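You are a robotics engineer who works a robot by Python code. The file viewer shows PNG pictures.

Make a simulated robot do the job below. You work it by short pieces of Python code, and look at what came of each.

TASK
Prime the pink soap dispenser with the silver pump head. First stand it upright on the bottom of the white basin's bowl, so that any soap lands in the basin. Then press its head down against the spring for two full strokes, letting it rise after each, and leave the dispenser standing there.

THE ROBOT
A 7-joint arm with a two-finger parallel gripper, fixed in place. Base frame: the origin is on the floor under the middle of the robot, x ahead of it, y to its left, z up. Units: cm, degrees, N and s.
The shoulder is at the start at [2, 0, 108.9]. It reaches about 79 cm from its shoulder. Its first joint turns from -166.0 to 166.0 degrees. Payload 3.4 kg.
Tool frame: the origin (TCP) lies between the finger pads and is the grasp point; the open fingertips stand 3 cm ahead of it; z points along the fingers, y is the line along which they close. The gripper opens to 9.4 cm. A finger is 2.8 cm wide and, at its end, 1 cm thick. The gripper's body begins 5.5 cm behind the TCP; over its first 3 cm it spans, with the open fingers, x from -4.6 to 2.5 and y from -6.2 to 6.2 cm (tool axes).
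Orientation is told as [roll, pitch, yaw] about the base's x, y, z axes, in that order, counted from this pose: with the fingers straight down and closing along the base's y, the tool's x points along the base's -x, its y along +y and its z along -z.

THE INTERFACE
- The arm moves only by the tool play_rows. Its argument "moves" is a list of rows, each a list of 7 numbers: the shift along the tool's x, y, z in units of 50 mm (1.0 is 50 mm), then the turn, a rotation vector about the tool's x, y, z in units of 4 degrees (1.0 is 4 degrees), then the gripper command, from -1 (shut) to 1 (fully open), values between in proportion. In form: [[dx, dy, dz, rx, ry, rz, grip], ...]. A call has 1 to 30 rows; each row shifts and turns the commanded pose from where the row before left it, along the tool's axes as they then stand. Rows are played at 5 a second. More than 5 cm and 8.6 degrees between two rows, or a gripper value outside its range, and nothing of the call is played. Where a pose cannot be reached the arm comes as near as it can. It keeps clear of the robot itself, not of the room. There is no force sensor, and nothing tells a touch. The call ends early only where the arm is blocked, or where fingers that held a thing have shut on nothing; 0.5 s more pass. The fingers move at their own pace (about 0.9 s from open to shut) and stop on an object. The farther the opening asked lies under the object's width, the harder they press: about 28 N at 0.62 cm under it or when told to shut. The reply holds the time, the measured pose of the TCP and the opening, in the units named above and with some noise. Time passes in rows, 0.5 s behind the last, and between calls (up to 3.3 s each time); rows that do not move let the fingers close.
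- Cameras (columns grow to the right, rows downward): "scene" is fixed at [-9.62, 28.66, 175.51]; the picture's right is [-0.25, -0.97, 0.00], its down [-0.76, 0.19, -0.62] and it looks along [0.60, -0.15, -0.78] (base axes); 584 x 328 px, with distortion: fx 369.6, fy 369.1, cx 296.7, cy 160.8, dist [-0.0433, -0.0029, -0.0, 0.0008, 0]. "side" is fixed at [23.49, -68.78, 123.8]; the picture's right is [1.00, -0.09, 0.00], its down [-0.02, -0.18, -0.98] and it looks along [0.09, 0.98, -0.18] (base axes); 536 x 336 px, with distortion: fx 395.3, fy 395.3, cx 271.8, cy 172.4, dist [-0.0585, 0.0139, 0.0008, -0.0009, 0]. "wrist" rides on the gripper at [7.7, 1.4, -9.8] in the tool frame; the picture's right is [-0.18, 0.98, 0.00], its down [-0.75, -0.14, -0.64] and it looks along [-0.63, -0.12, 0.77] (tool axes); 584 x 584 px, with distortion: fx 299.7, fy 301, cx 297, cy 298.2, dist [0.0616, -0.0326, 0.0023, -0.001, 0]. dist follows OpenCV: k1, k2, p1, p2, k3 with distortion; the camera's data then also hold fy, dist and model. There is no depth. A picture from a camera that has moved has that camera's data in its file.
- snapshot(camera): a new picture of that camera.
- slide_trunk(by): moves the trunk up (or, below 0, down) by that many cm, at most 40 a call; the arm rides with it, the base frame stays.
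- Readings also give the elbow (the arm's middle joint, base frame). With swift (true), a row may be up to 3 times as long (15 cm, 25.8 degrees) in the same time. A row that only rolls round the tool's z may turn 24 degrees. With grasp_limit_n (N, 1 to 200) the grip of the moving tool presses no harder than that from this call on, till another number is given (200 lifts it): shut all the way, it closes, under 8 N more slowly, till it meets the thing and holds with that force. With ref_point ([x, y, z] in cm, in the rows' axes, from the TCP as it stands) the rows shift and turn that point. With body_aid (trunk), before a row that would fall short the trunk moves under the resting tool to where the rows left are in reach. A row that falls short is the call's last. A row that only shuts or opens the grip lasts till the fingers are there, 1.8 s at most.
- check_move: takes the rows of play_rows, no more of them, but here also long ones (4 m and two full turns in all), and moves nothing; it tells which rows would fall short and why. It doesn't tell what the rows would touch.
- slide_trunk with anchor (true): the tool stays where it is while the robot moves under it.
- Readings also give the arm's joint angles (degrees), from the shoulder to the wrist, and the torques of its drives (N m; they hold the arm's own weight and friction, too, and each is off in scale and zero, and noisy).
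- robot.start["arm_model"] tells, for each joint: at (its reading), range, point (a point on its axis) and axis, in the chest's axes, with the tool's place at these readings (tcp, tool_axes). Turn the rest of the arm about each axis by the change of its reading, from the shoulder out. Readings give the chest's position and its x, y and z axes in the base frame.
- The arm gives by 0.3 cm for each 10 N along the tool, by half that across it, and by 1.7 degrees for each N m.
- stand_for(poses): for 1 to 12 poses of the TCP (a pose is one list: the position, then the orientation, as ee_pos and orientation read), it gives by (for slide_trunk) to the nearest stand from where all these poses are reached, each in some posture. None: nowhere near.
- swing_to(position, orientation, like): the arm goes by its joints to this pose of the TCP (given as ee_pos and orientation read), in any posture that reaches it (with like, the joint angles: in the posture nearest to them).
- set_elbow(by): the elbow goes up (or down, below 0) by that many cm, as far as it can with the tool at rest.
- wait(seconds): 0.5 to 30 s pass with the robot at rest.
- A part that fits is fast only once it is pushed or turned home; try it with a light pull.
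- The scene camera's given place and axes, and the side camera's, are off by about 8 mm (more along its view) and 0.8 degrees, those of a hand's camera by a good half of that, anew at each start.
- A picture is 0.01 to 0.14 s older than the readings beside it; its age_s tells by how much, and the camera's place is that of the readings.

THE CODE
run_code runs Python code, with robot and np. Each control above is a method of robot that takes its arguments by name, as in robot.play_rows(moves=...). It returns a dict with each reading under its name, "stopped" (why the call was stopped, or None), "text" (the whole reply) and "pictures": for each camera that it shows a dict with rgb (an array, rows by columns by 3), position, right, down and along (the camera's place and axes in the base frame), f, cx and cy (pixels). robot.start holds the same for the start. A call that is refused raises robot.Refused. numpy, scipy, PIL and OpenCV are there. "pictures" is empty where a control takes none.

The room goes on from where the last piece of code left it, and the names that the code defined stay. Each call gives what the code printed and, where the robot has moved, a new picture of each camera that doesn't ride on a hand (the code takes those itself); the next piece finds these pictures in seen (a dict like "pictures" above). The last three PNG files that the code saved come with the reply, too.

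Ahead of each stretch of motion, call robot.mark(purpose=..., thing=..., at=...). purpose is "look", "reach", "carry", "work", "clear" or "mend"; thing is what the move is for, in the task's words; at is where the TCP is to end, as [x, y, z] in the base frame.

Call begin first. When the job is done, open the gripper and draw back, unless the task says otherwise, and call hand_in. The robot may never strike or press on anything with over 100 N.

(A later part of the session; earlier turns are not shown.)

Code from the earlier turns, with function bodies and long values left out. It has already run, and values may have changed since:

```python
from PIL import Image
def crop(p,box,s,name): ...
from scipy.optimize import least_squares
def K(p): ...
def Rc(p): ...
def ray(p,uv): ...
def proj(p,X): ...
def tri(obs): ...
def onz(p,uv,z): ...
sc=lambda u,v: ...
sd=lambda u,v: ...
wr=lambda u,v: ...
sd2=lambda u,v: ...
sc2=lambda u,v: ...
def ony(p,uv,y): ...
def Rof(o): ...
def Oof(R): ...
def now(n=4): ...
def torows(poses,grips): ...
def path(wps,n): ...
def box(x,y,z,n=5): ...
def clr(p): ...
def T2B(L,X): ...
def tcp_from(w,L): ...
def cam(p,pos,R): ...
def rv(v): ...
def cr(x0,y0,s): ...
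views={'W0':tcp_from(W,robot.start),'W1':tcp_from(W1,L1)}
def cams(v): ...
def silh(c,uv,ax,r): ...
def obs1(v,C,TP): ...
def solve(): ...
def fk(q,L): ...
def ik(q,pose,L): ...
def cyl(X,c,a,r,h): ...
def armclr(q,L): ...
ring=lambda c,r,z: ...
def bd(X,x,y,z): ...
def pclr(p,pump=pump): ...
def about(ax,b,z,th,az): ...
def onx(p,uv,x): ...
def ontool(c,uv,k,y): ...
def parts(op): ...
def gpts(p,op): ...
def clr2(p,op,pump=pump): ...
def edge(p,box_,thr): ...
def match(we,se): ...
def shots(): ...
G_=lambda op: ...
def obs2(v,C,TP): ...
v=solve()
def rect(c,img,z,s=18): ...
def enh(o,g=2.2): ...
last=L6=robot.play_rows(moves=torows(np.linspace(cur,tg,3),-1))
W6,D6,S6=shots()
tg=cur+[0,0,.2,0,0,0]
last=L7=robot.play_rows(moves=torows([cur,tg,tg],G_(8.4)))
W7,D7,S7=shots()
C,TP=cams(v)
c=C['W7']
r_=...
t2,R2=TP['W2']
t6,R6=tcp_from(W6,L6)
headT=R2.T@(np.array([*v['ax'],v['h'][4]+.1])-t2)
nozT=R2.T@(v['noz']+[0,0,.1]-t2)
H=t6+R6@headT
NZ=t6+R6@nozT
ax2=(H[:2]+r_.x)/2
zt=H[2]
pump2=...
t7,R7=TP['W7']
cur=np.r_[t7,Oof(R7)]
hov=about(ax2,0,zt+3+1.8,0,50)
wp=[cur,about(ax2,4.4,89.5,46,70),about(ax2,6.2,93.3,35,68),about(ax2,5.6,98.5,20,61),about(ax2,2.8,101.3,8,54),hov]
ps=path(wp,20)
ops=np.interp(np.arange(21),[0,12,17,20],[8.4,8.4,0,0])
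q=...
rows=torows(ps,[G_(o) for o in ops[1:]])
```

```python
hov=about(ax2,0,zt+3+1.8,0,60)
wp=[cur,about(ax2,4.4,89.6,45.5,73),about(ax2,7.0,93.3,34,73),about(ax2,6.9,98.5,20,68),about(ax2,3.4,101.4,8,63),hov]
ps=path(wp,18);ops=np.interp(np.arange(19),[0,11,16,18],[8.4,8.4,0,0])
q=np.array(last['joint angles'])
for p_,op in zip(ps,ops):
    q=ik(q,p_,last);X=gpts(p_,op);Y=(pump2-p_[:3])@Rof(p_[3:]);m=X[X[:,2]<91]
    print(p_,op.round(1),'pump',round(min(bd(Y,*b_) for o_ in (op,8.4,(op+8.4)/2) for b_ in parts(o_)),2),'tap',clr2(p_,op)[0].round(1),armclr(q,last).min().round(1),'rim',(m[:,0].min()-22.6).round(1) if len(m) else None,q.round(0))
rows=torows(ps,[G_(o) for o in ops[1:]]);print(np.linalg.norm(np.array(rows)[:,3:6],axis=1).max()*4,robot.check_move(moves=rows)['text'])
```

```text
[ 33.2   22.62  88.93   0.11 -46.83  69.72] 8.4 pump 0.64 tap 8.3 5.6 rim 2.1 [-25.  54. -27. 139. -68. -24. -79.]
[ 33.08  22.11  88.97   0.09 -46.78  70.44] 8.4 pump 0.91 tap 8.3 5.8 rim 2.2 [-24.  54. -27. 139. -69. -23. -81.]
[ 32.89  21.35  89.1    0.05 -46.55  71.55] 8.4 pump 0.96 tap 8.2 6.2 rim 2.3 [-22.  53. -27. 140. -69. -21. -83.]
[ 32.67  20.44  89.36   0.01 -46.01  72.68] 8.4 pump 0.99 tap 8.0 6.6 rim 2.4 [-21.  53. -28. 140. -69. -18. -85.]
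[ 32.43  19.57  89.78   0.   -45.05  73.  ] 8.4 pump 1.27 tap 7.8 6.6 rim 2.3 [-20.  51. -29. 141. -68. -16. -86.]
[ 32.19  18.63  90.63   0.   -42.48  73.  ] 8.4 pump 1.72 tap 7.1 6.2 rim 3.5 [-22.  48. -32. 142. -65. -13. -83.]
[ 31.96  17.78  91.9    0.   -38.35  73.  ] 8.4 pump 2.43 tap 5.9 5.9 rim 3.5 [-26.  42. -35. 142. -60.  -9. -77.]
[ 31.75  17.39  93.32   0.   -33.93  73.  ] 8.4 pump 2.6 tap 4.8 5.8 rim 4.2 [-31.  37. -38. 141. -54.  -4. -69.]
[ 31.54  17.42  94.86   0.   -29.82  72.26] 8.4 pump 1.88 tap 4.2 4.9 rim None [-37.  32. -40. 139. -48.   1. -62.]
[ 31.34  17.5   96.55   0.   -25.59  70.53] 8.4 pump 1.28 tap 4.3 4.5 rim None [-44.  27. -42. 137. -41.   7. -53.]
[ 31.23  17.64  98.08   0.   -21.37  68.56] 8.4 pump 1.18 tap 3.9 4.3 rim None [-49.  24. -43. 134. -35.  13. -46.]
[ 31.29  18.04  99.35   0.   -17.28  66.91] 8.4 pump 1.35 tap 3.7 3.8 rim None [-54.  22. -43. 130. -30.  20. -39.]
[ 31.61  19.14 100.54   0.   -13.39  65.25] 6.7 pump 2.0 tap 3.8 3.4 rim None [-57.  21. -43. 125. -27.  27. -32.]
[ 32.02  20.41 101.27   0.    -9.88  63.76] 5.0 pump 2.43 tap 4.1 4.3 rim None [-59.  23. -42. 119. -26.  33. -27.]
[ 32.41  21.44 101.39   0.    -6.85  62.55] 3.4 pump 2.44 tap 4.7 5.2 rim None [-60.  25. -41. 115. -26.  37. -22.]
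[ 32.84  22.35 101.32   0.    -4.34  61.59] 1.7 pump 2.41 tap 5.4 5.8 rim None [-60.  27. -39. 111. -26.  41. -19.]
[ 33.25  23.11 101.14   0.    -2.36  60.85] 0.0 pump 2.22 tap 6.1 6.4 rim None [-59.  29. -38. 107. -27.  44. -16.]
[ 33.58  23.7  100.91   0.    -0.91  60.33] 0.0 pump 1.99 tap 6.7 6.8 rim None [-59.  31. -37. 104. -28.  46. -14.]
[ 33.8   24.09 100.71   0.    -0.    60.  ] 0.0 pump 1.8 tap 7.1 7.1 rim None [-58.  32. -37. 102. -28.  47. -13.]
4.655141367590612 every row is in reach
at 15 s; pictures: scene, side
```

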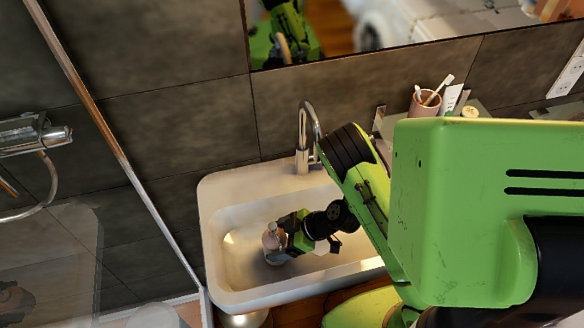

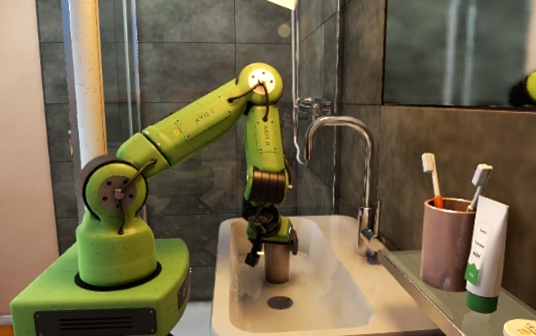

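```python
robot.mark(purpose='reach',thing='silver pump head',at=[float(x) for x in hov[:3]])
last=L8=robot.play_rows(moves=rows);print(last['text'],hov)
cur=hov.copy()
W8,D8,S8=shots();views['W8']=tcp_from(W8,L8);C,TP=cams(v);print(TP['W8'][0],Oof(TP['W8'][1]))
crop(W8,(150,80,450,380),4,'c.png');crop(D8,(230,170,330,295),9,'b.png');crop(S8,(230,170,330,280),9,'a.png')
```

```text
t: 18.9
ee_pos: [33.76, 23.91, 100.61]
orientation: [0.0, -0.2, 60.0]
opening: 0.0
joint angles: [-54.2, 30.3, -29.5, 103.4, -21.8, 47.2, -15.5]
joint torques: [-0.83, -12.58, -2.07, -4.72, 0.09, -0.07, -0.06]
elbow: [14.39, 14.5, 135.04]
joints allow a turn about the tool's z of: [190.0, -170.0]
trunk travel left (down, up): [-20.8, 17.8]
chest position: [0.16, 0.15, 108.75]
chest axes: [[1.0, 0.0, -0.0012], [0.0, 1.0, -0.0016], [0.0012, 0.0016, 1.0]] [ 33.8   24.09 100.71   0.     0.    60.  ]
[ 33.82  23.99 100.5 ] [ 0.09 -0.21 60.07]
at 19 s; pictures: scene, side, c.png, b.png, a.png
```

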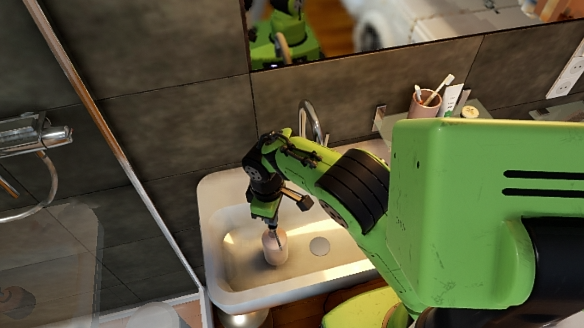

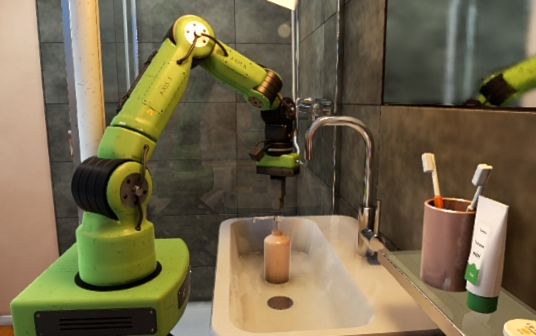

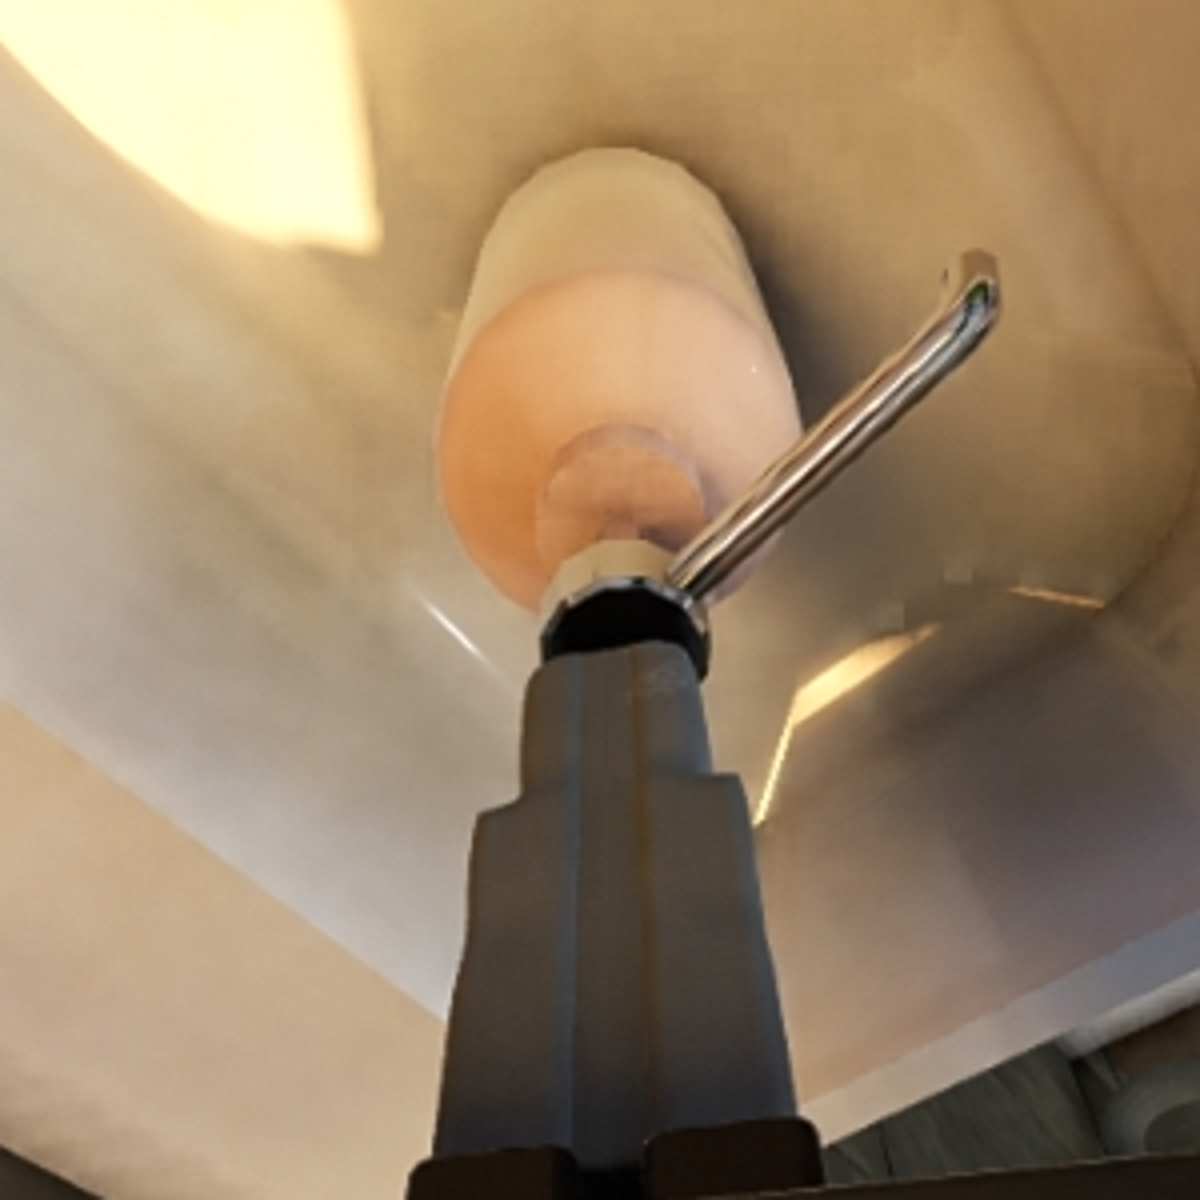

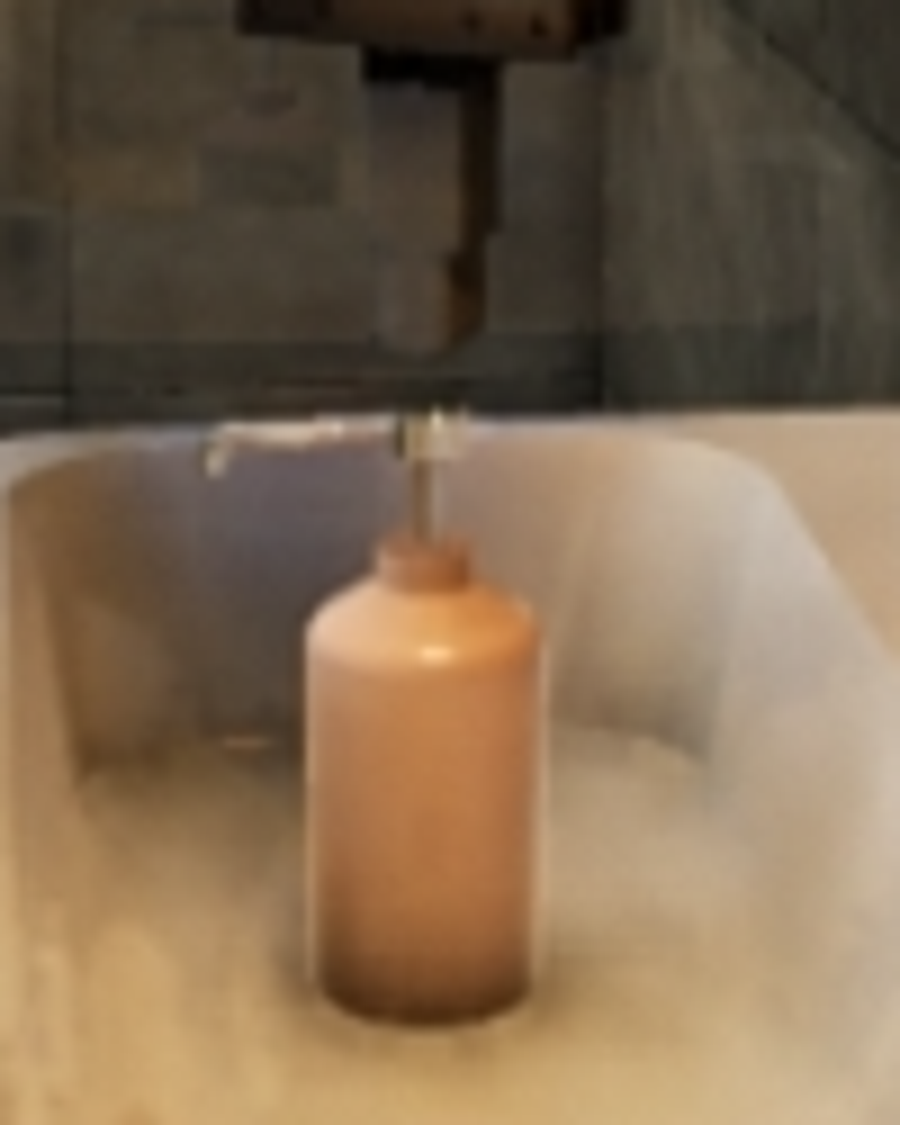

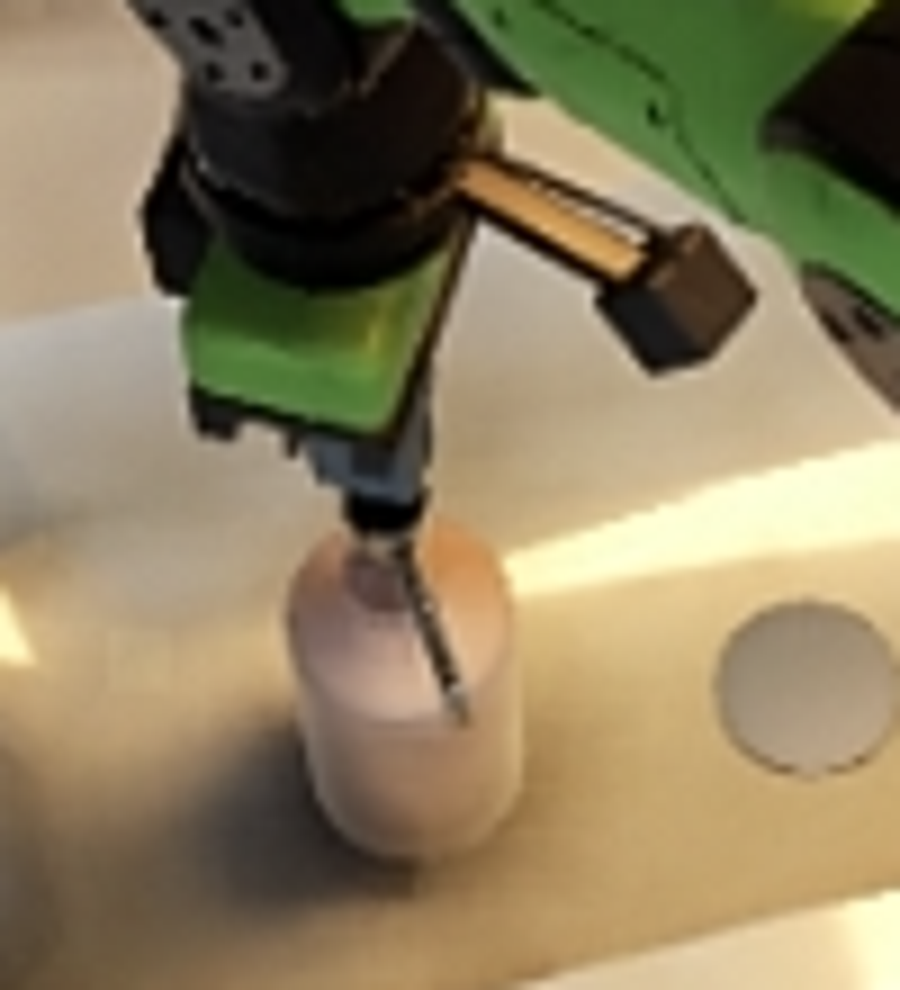

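```python
w4b=cr(150,80,4)
hd=onz(C['W8'],w4b(626,650),zt);nk=onz(C['W8'],w4b(623,522),zt-3.96);print(hd,nk)
t8,R8=TP['W8'];cur=np.r_[t8,0,0,60]
xy=(hd[:2]+nk[:2]+ax2)/3;print(xy)
assert np.linalg.norm(xy-t8[:2])<.6
def force(L,L0):
    t,R,pts,axs=fk(L['joint angles'],L);J=np.array([np.cross(a,t+3*R[:,2]-p_)/100 for a,p_ in zip(axs,pts)])
    d=np.array(L['joint torques'])-L0['joint torques'];w=np.array([1,1,1,1,4,4,4.])
    return -np.linalg.lstsq(J*w[:,None],d*w,rcond=None)[0]
Z=lambda z:np.r_[xy,z,0,0,60]
robot.mark(purpose='work',thing='silver pump head',at=[float(xy[0]),float(xy[1]),96.4])
last=L9=robot.play_rows(moves=torows([cur]+[Z(z) for z in (99.8,99.0,98.3,97.6,96.9,96.4)],-1));print(last['text'])
cur=Z(96.4)
W9,D9,S9=shots();print(tcp_from(W9,L9)[0],force(L9,L8))
crop(W9,(150,80,450,380),4,'c.png');crop(D9,(230,170,330,295),9,'b.png')
```

```text
[33.52 23.7  95.91] [33.48 23.72 91.95]
[33.6  23.84]
t: 20.3
ee_pos: [33.73, 23.79, 97.51]
orientation: [-0.3, -0.6, 60.1]
opening: 0.0
joint angles: [-55.7, 34.0, -31.9, 106.1, -23.2, 41.2, -15.7]
joint torques: [-1.88, -4.06, 0.22, -0.63, -0.46, -0.31, 0.01]
elbow: [15.05, 15.95, 134.03]
joints allow a turn about the tool's z of: [190.0, -160.0]
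trunk travel left (down, up): [-20.8, 17.8]
chest position: [0.07, 0.08, 108.79]
chest axes: [[1.0, -0.0001, 0.0002], [0.0001, 1.0, -0.0002], [-0.0002, 0.0002, 1.0]]
[33.75 23.82 97.52] [ 0.6  -2.39 23.2 ]
at 21 s; pictures: scene, side, c.png, b.png
```

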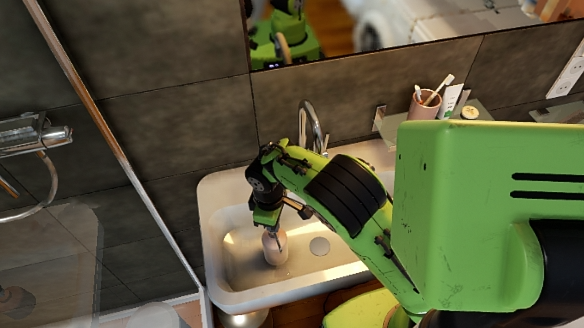

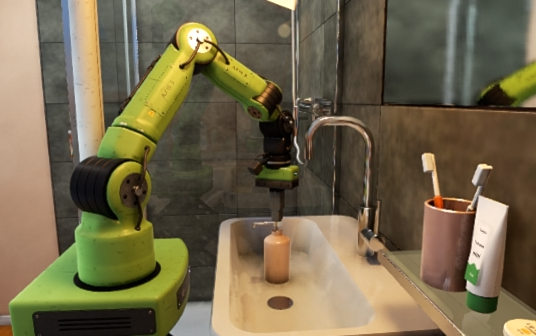

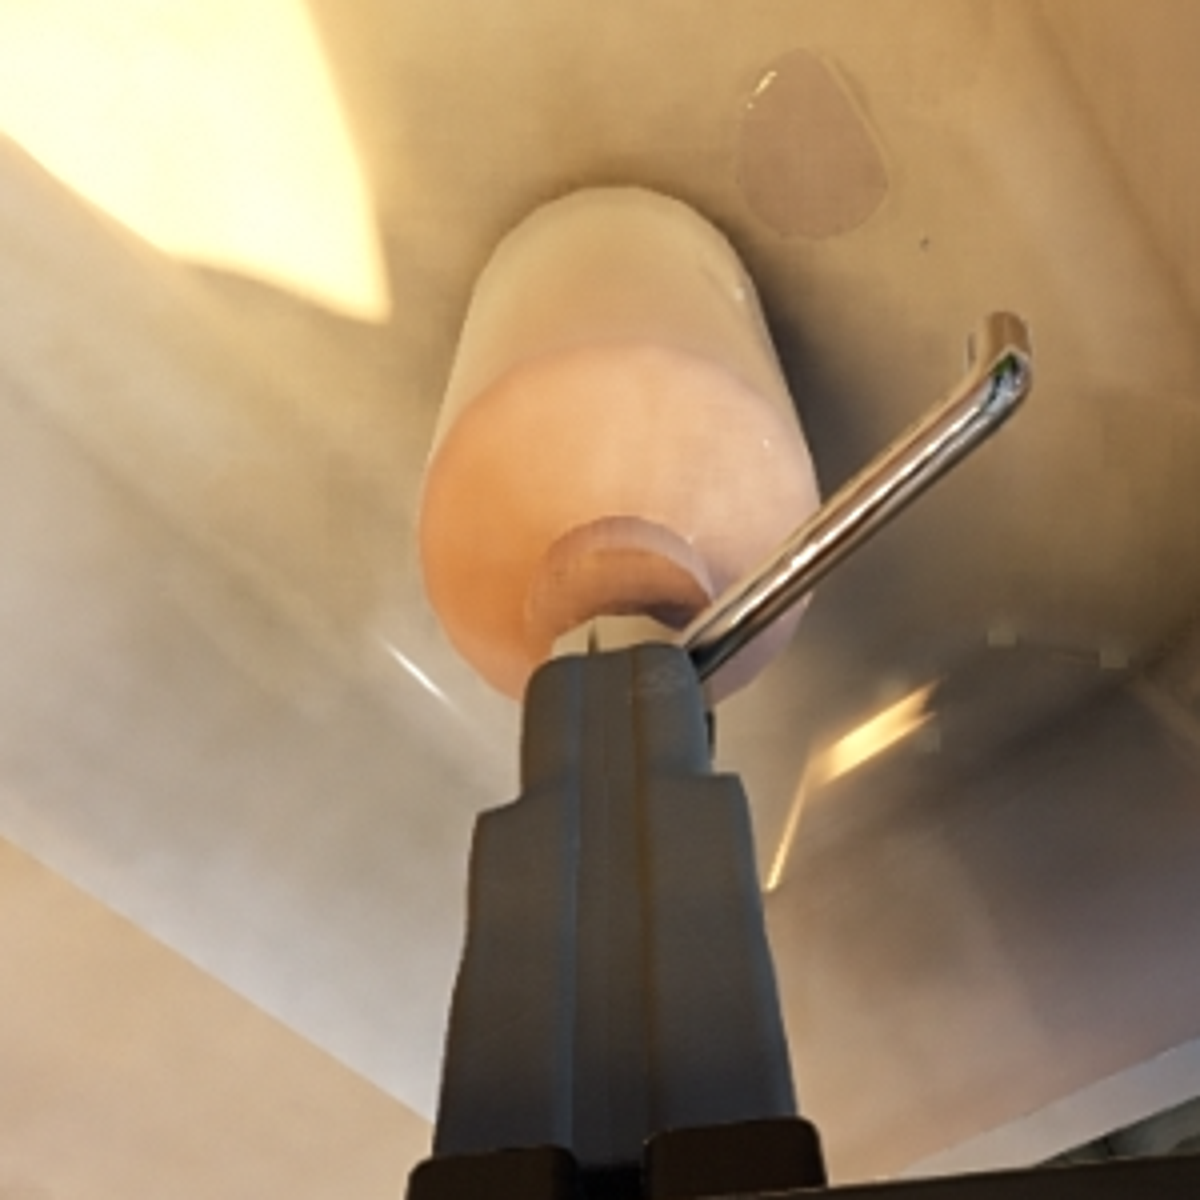

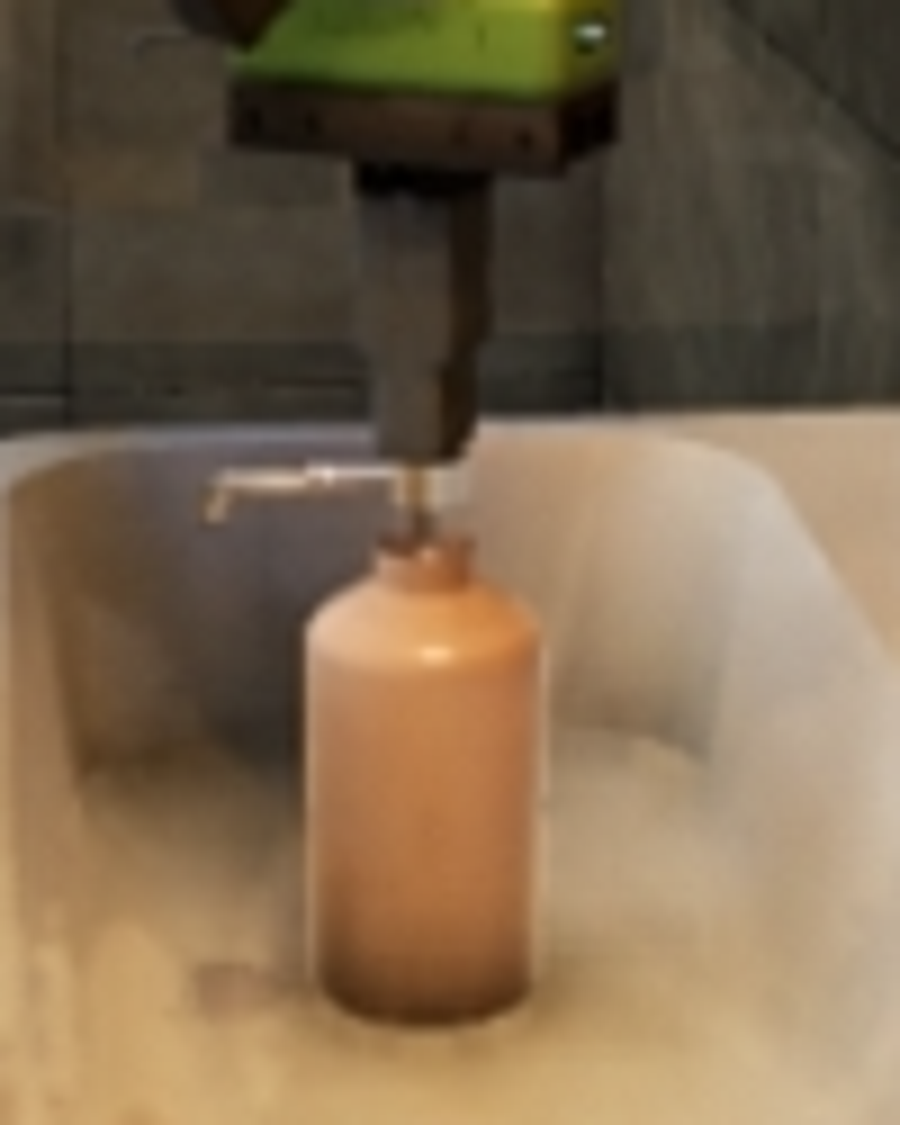

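```python
last=L10=robot.play_rows(moves=torows([cur,Z(96.15),Z(95.9)],-1));print(last['text'])
cur=Z(95.9)
W10,D10,S10=shots();print(tcp_from(W10,L10)[0],force(L10,L8))
crop(W10,(150,80,450,380),4,'c.png');crop(D10,(230,170,330,295),9,'b.png')
```

```text
t: 22.1
ee_pos: [33.71, 23.78, 97.5]
orientation: [-0.3, -0.6, 60.0]
opening: 0.0
joint angles: [-55.7, 34.0, -31.9, 106.2, -23.1, 40.9, -15.8]
joint torques: [-0.87, 0.65, 0.8, 2.4, -0.29, -0.21, -0.03]
elbow: [15.1, 15.67, 134.07]
joints allow a turn about the tool's z of: [190.0, -160.0]
trunk travel left (down, up): [-20.8, 17.8]
chest position: [-0.03, -0.03, 108.7]
chest axes: [[1.0, 0.0, 0.0008], [0.0, 1.0, -0.0001], [-0.0008, 0.0001, 1.0]]
[33.72 23.78 97.54] [ 0.17 -1.47 36.11]
at 22 s; pictures: scene, side, c.png, b.png
```

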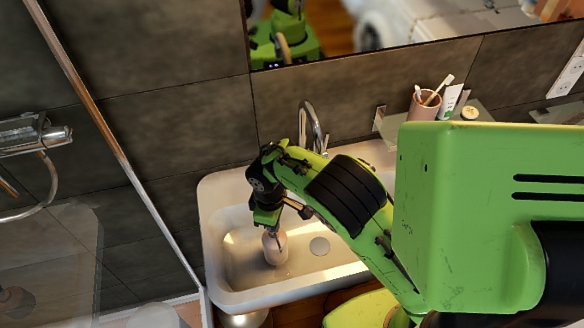

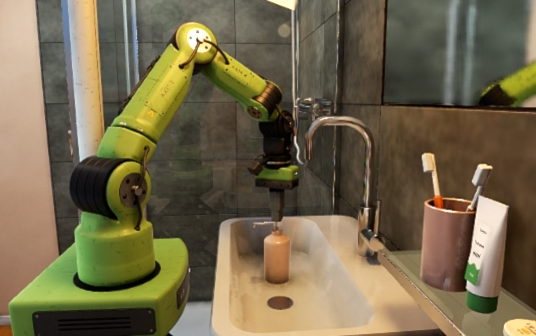

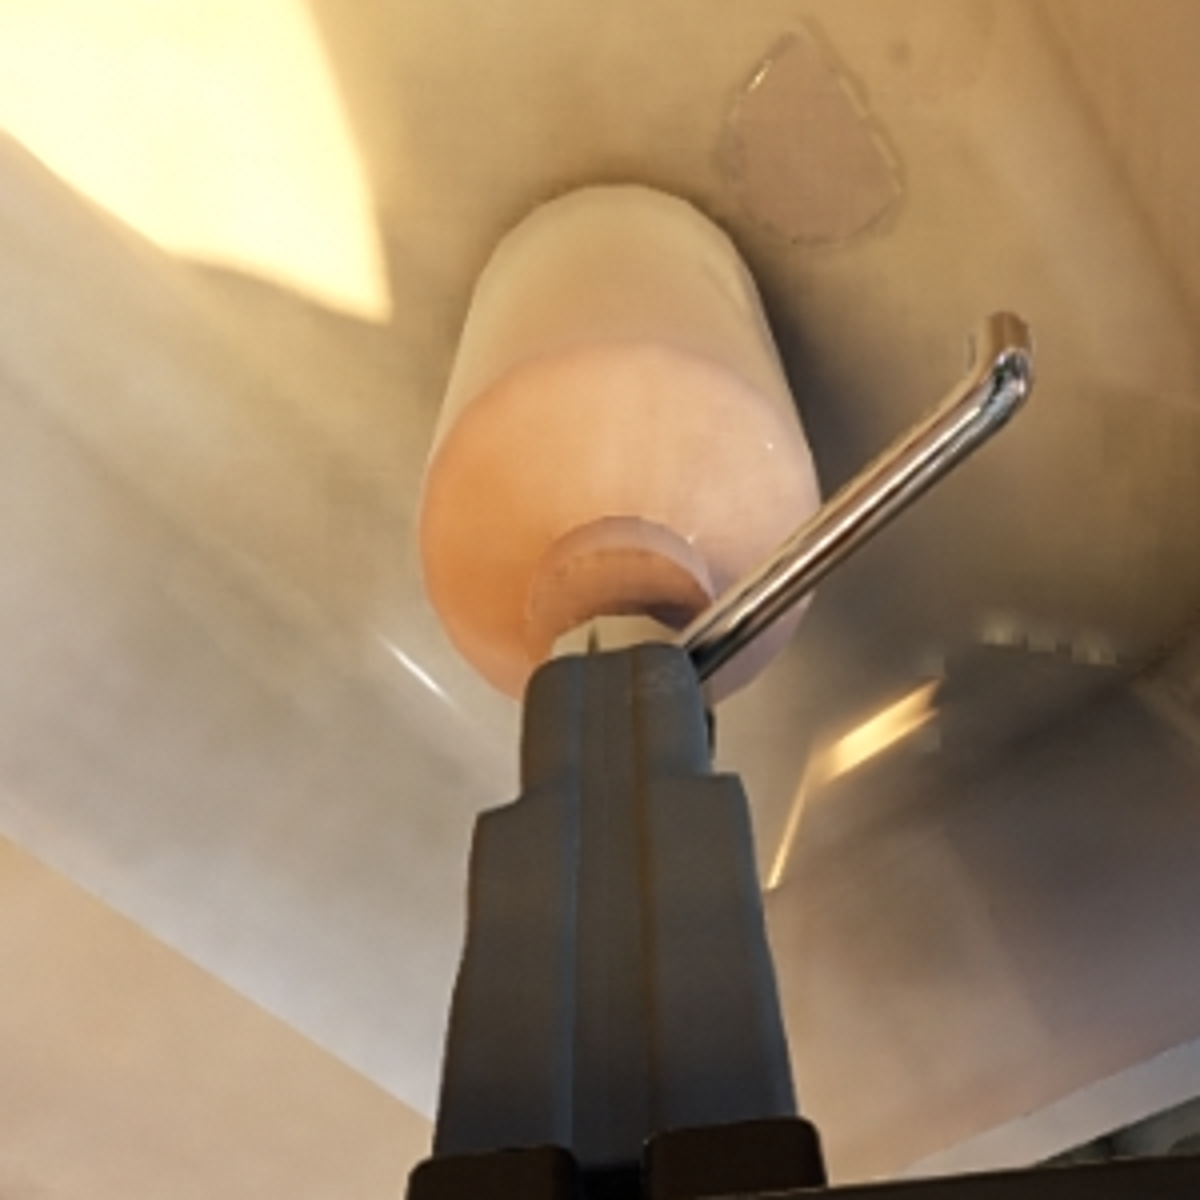

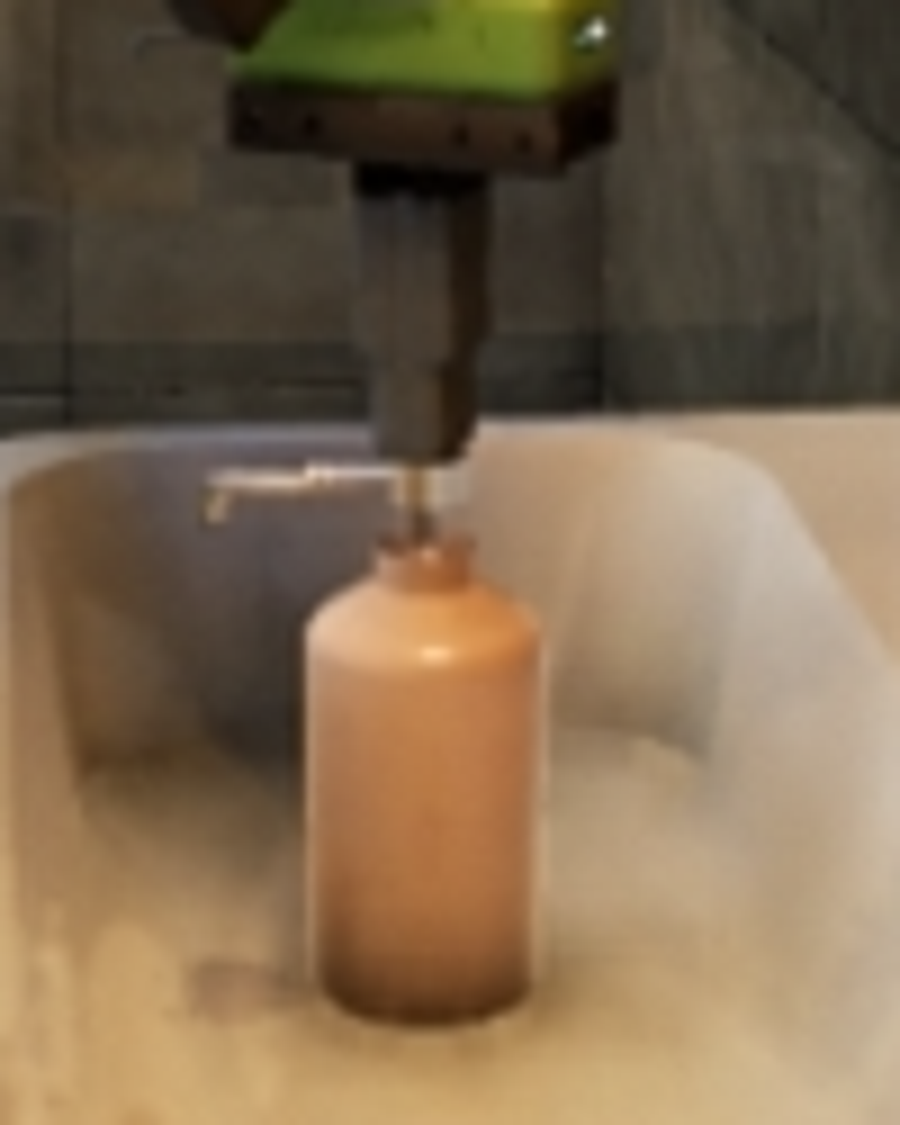

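```python
robot.mark(purpose='work',thing='silver pump head',at=[float(xy[0]),float(xy[1]),99.9])
last=L11=robot.play_rows(moves=torows([cur]+[Z(z) for z in (96.7,97.7,98.6,99.4,99.9)],-1));print(last['text'])
cur=Z(99.9)
W11,D11,S11=shots();print(tcp_from(W11,L11)[0],force(L11,L8))
def strip(ds,name):
    Image.fromarray(np.hstack([np.asarray(d['rgb'])[190:290,245:300] for d in ds]).astype('uint8')).resize((55*len(ds)*7,700),Image.BICUBIC).save(name)
strip([D8,D10,D11],'b.png');crop(W11,(150,80,450,380),3,'c.png')
```

```text
t: 23.6
ee_pos: [33.59, 23.78, 100.25]
orientation: [0.0, -0.2, 60.2]
opening: 0.0
joint angles: [-55.7, 30.7, -31.7, 104.6, -23.0, 45.9, -15.4]
joint torques: [-0.42, -12.0, -1.94, -4.98, -0.08, 0.02, 0.0]
elbow: [14.08, 14.63, 135.01]
joints allow a turn about the tool's z of: [190.0, -170.0]
trunk travel left (down, up): [-20.8, 17.8]
chest position: [0.12, 0.19, 108.83]
chest axes: [[1.0, 0.0001, -0.0011], [-0.0001, 1.0, -0.0016], [0.0011, 0.0016, 1.0]]
[ 33.63  23.81 100.26] [ 0.46 -0.12  0.72]
at 24 s; pictures: scene, side, b.png, c.png
```

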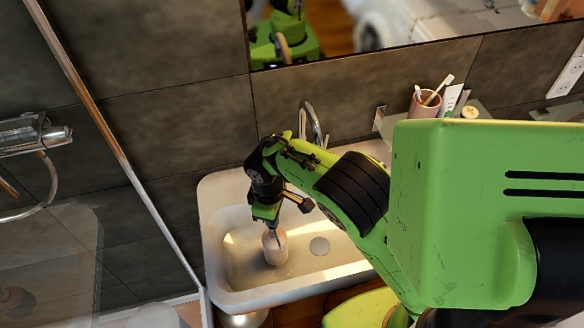

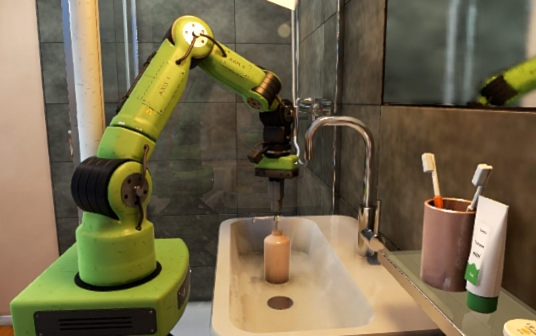

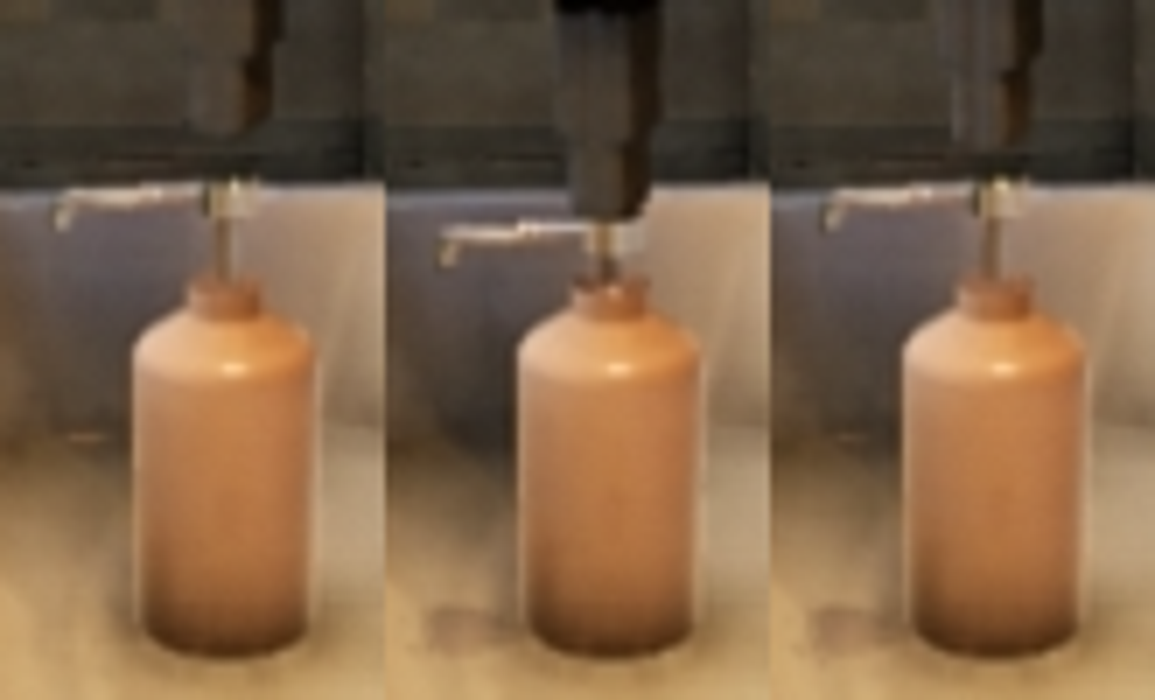

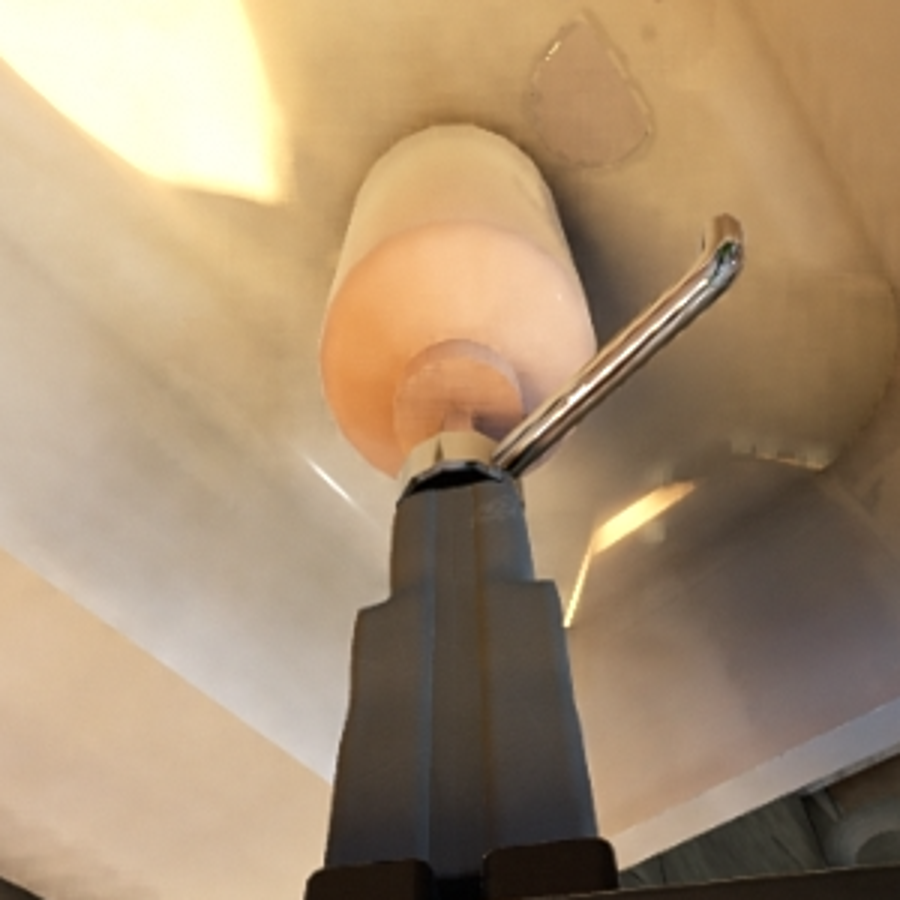

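```python
cur=Z(100.2)
robot.mark(purpose='work',thing='silver pump head',at=[float(xy[0]),float(xy[1]),97.5])
last=L12=robot.play_rows(moves=torows([cur]+[Z(z) for z in (99.6,98.9,98.2,97.5,96.9,96.4)],-1));print(last['text'])
cur=Z(96.4)
W12,D12,S12=shots();print(tcp_from(W12,L12)[0],force(L12,L11))
strip([D10,D11,D12],'b.png');crop(W12,(150,60,450,360),3,'c.png')
```

```text
t: 25.1
ee_pos: [33.42, 23.95, 97.59]
orientation: [-0.3, -0.8, 60.1]
opening: 0.0
joint angles: [-55.3, 33.7, -30.9, 106.5, -22.3, 40.7, -16.1]
joint torques: [-1.09, -0.03, 0.43, 2.58, -0.02, 0.45, 0.1]
elbow: [14.62, 15.73, 133.82]
joints allow a turn about the tool's z of: [190.0, -160.0]
trunk travel left (down, up): [-20.8, 17.8]
chest position: [-0.05, 0.0, 108.86]
chest axes: [[1.0, 0.0, 0.0007], [0.0, 1.0, -0.0004], [-0.0007, 0.0004, 1.0]]
[33.52 23.9  97.58] [ 1.16  1.   32.26]
at 25 s; pictures: scene, side, b.png, c.png
```

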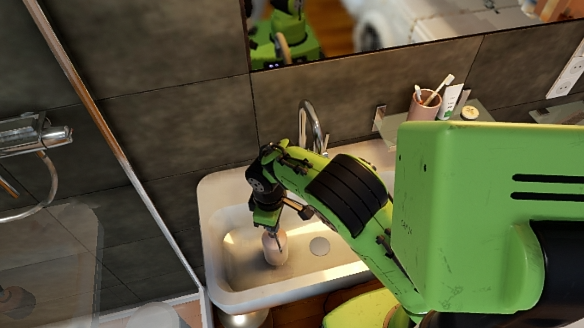

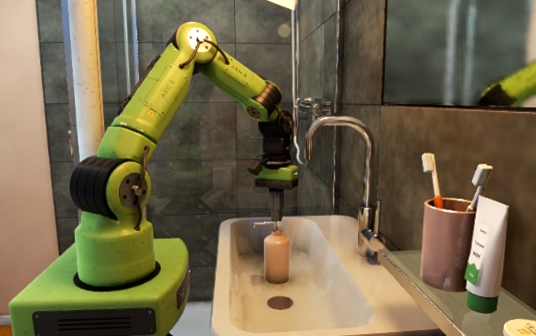

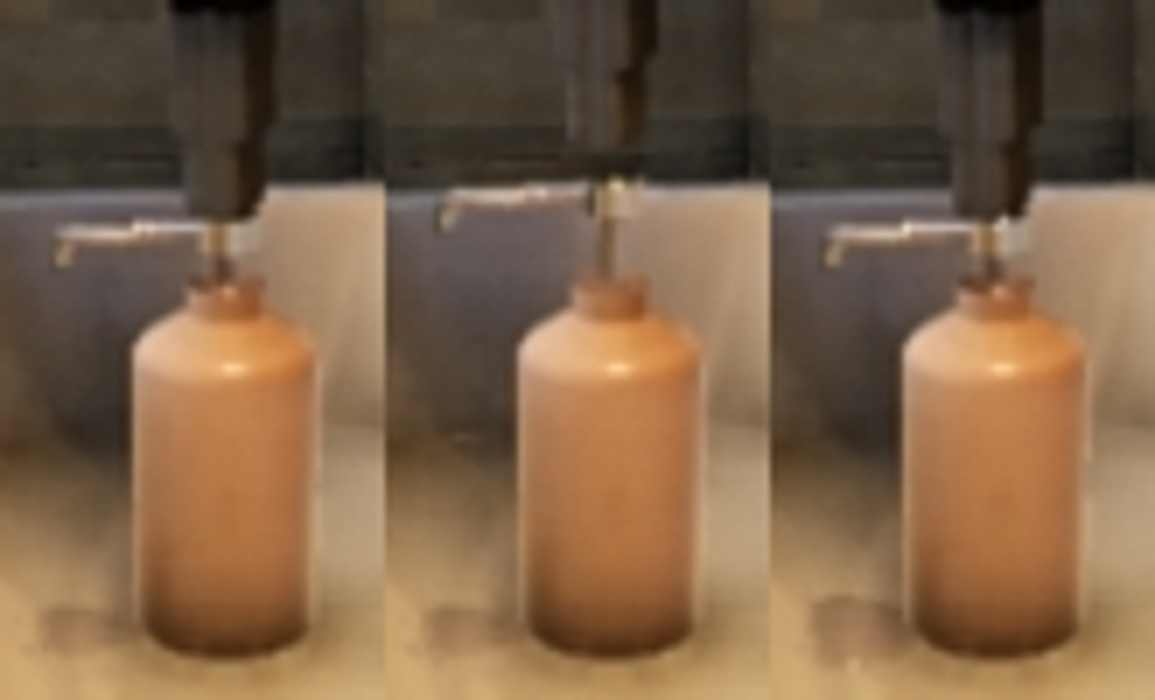

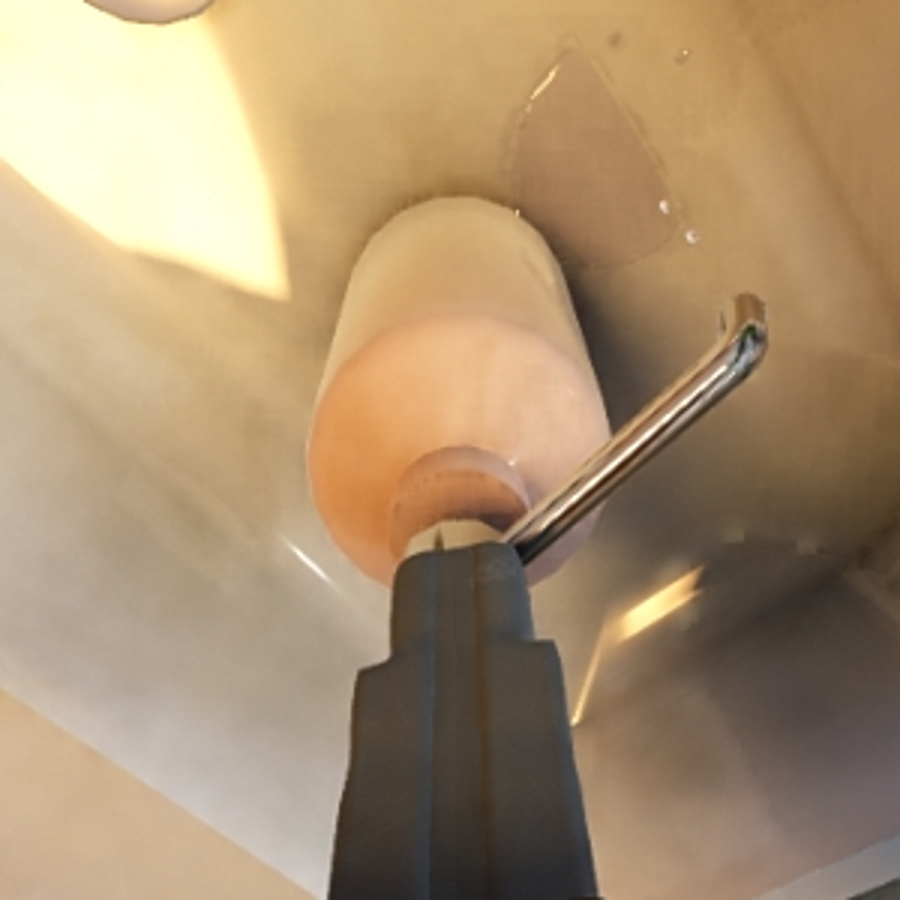

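```python
ps=[cur]+[Z(z) for z in (97.1,98.0,98.9,100.0,101.6)]+[Z(z)+[dx,0,0,0,0,0] for z,dx in ((103.8,-.2),(106.4,-.7),(109,-1.4),(111.3,-2.2),(113,-2.8),(114,-3.1))]
ops=[0]*5+[3,6,9.43,9.43,9.43,9.43]
q=np.array(last['joint angles']);m=99
for p_ in ps:
    q=ik(q,p_,last);m=min(m,clr2(p_,9.4)[0],armclr(q,last).min())
print(m);assert m>3
robot.mark(purpose='clear',thing='pink soap dispenser',at=[float(x) for x in ps[-1][:3]])
last=L13=robot.play_rows(moves=torows(ps,[G_(o) for o in ops]));print(last['text'])
W13,D13,S13=shots()
strip([D8,D12,D13],'b.png');crop(W13,(0,0,584,584),2,'c.png')
```

```text
6.489732349828008
t: 28.2
ee_pos: [30.44, 23.84, 113.86]
orientation: [-0.3, -0.3, 60.2]
opening: 9.4
joint angles: [-56.9, 15.8, -27.3, 93.3, -22.4, 70.9, -8.2]
joint torques: [-0.38, -9.69, -0.77, -6.15, -0.09, -0.02, 0.04]
elbow: [9.72, 8.86, 138.99]
joints allow a turn about the tool's z of: [230.0, -190.0]
trunk travel left (down, up): [-20.8, 17.8]
chest position: [-0.07, 0.15, 108.77]
chest axes: [[1.0, 0.0, -0.001], [0.0, 1.0, -0.0015], [0.001, 0.0015, 1.0]]
at 28 s; pictures: scene, side, b.png, c.png
```

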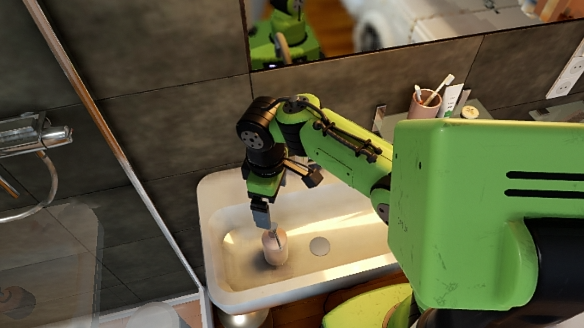

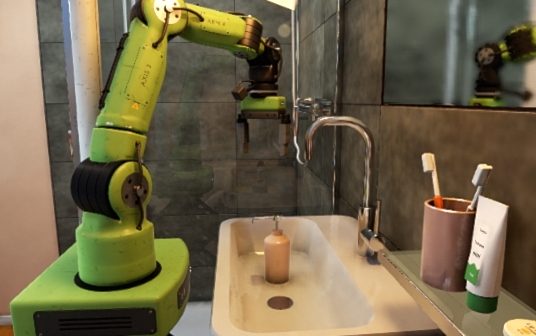

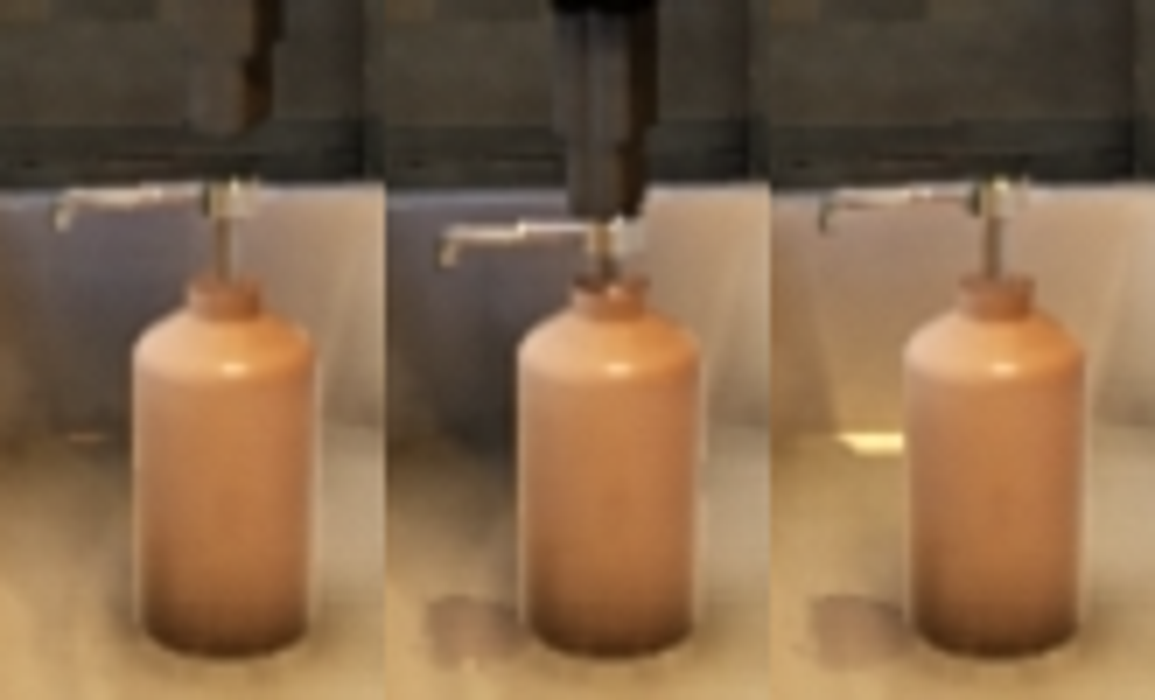

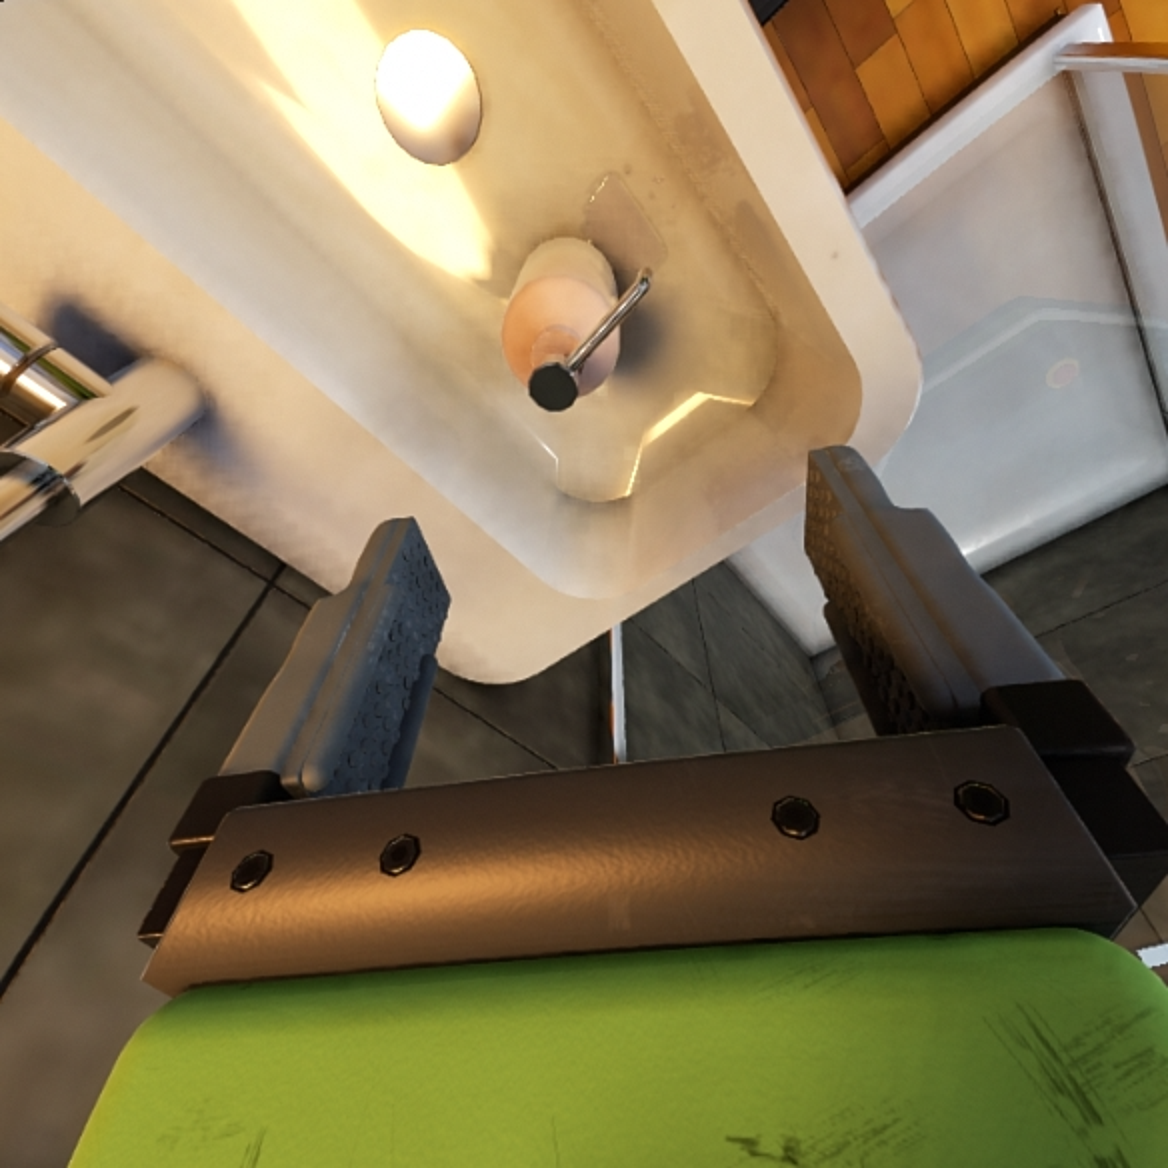

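Request:
hand_in()

```text
Handed in.
```

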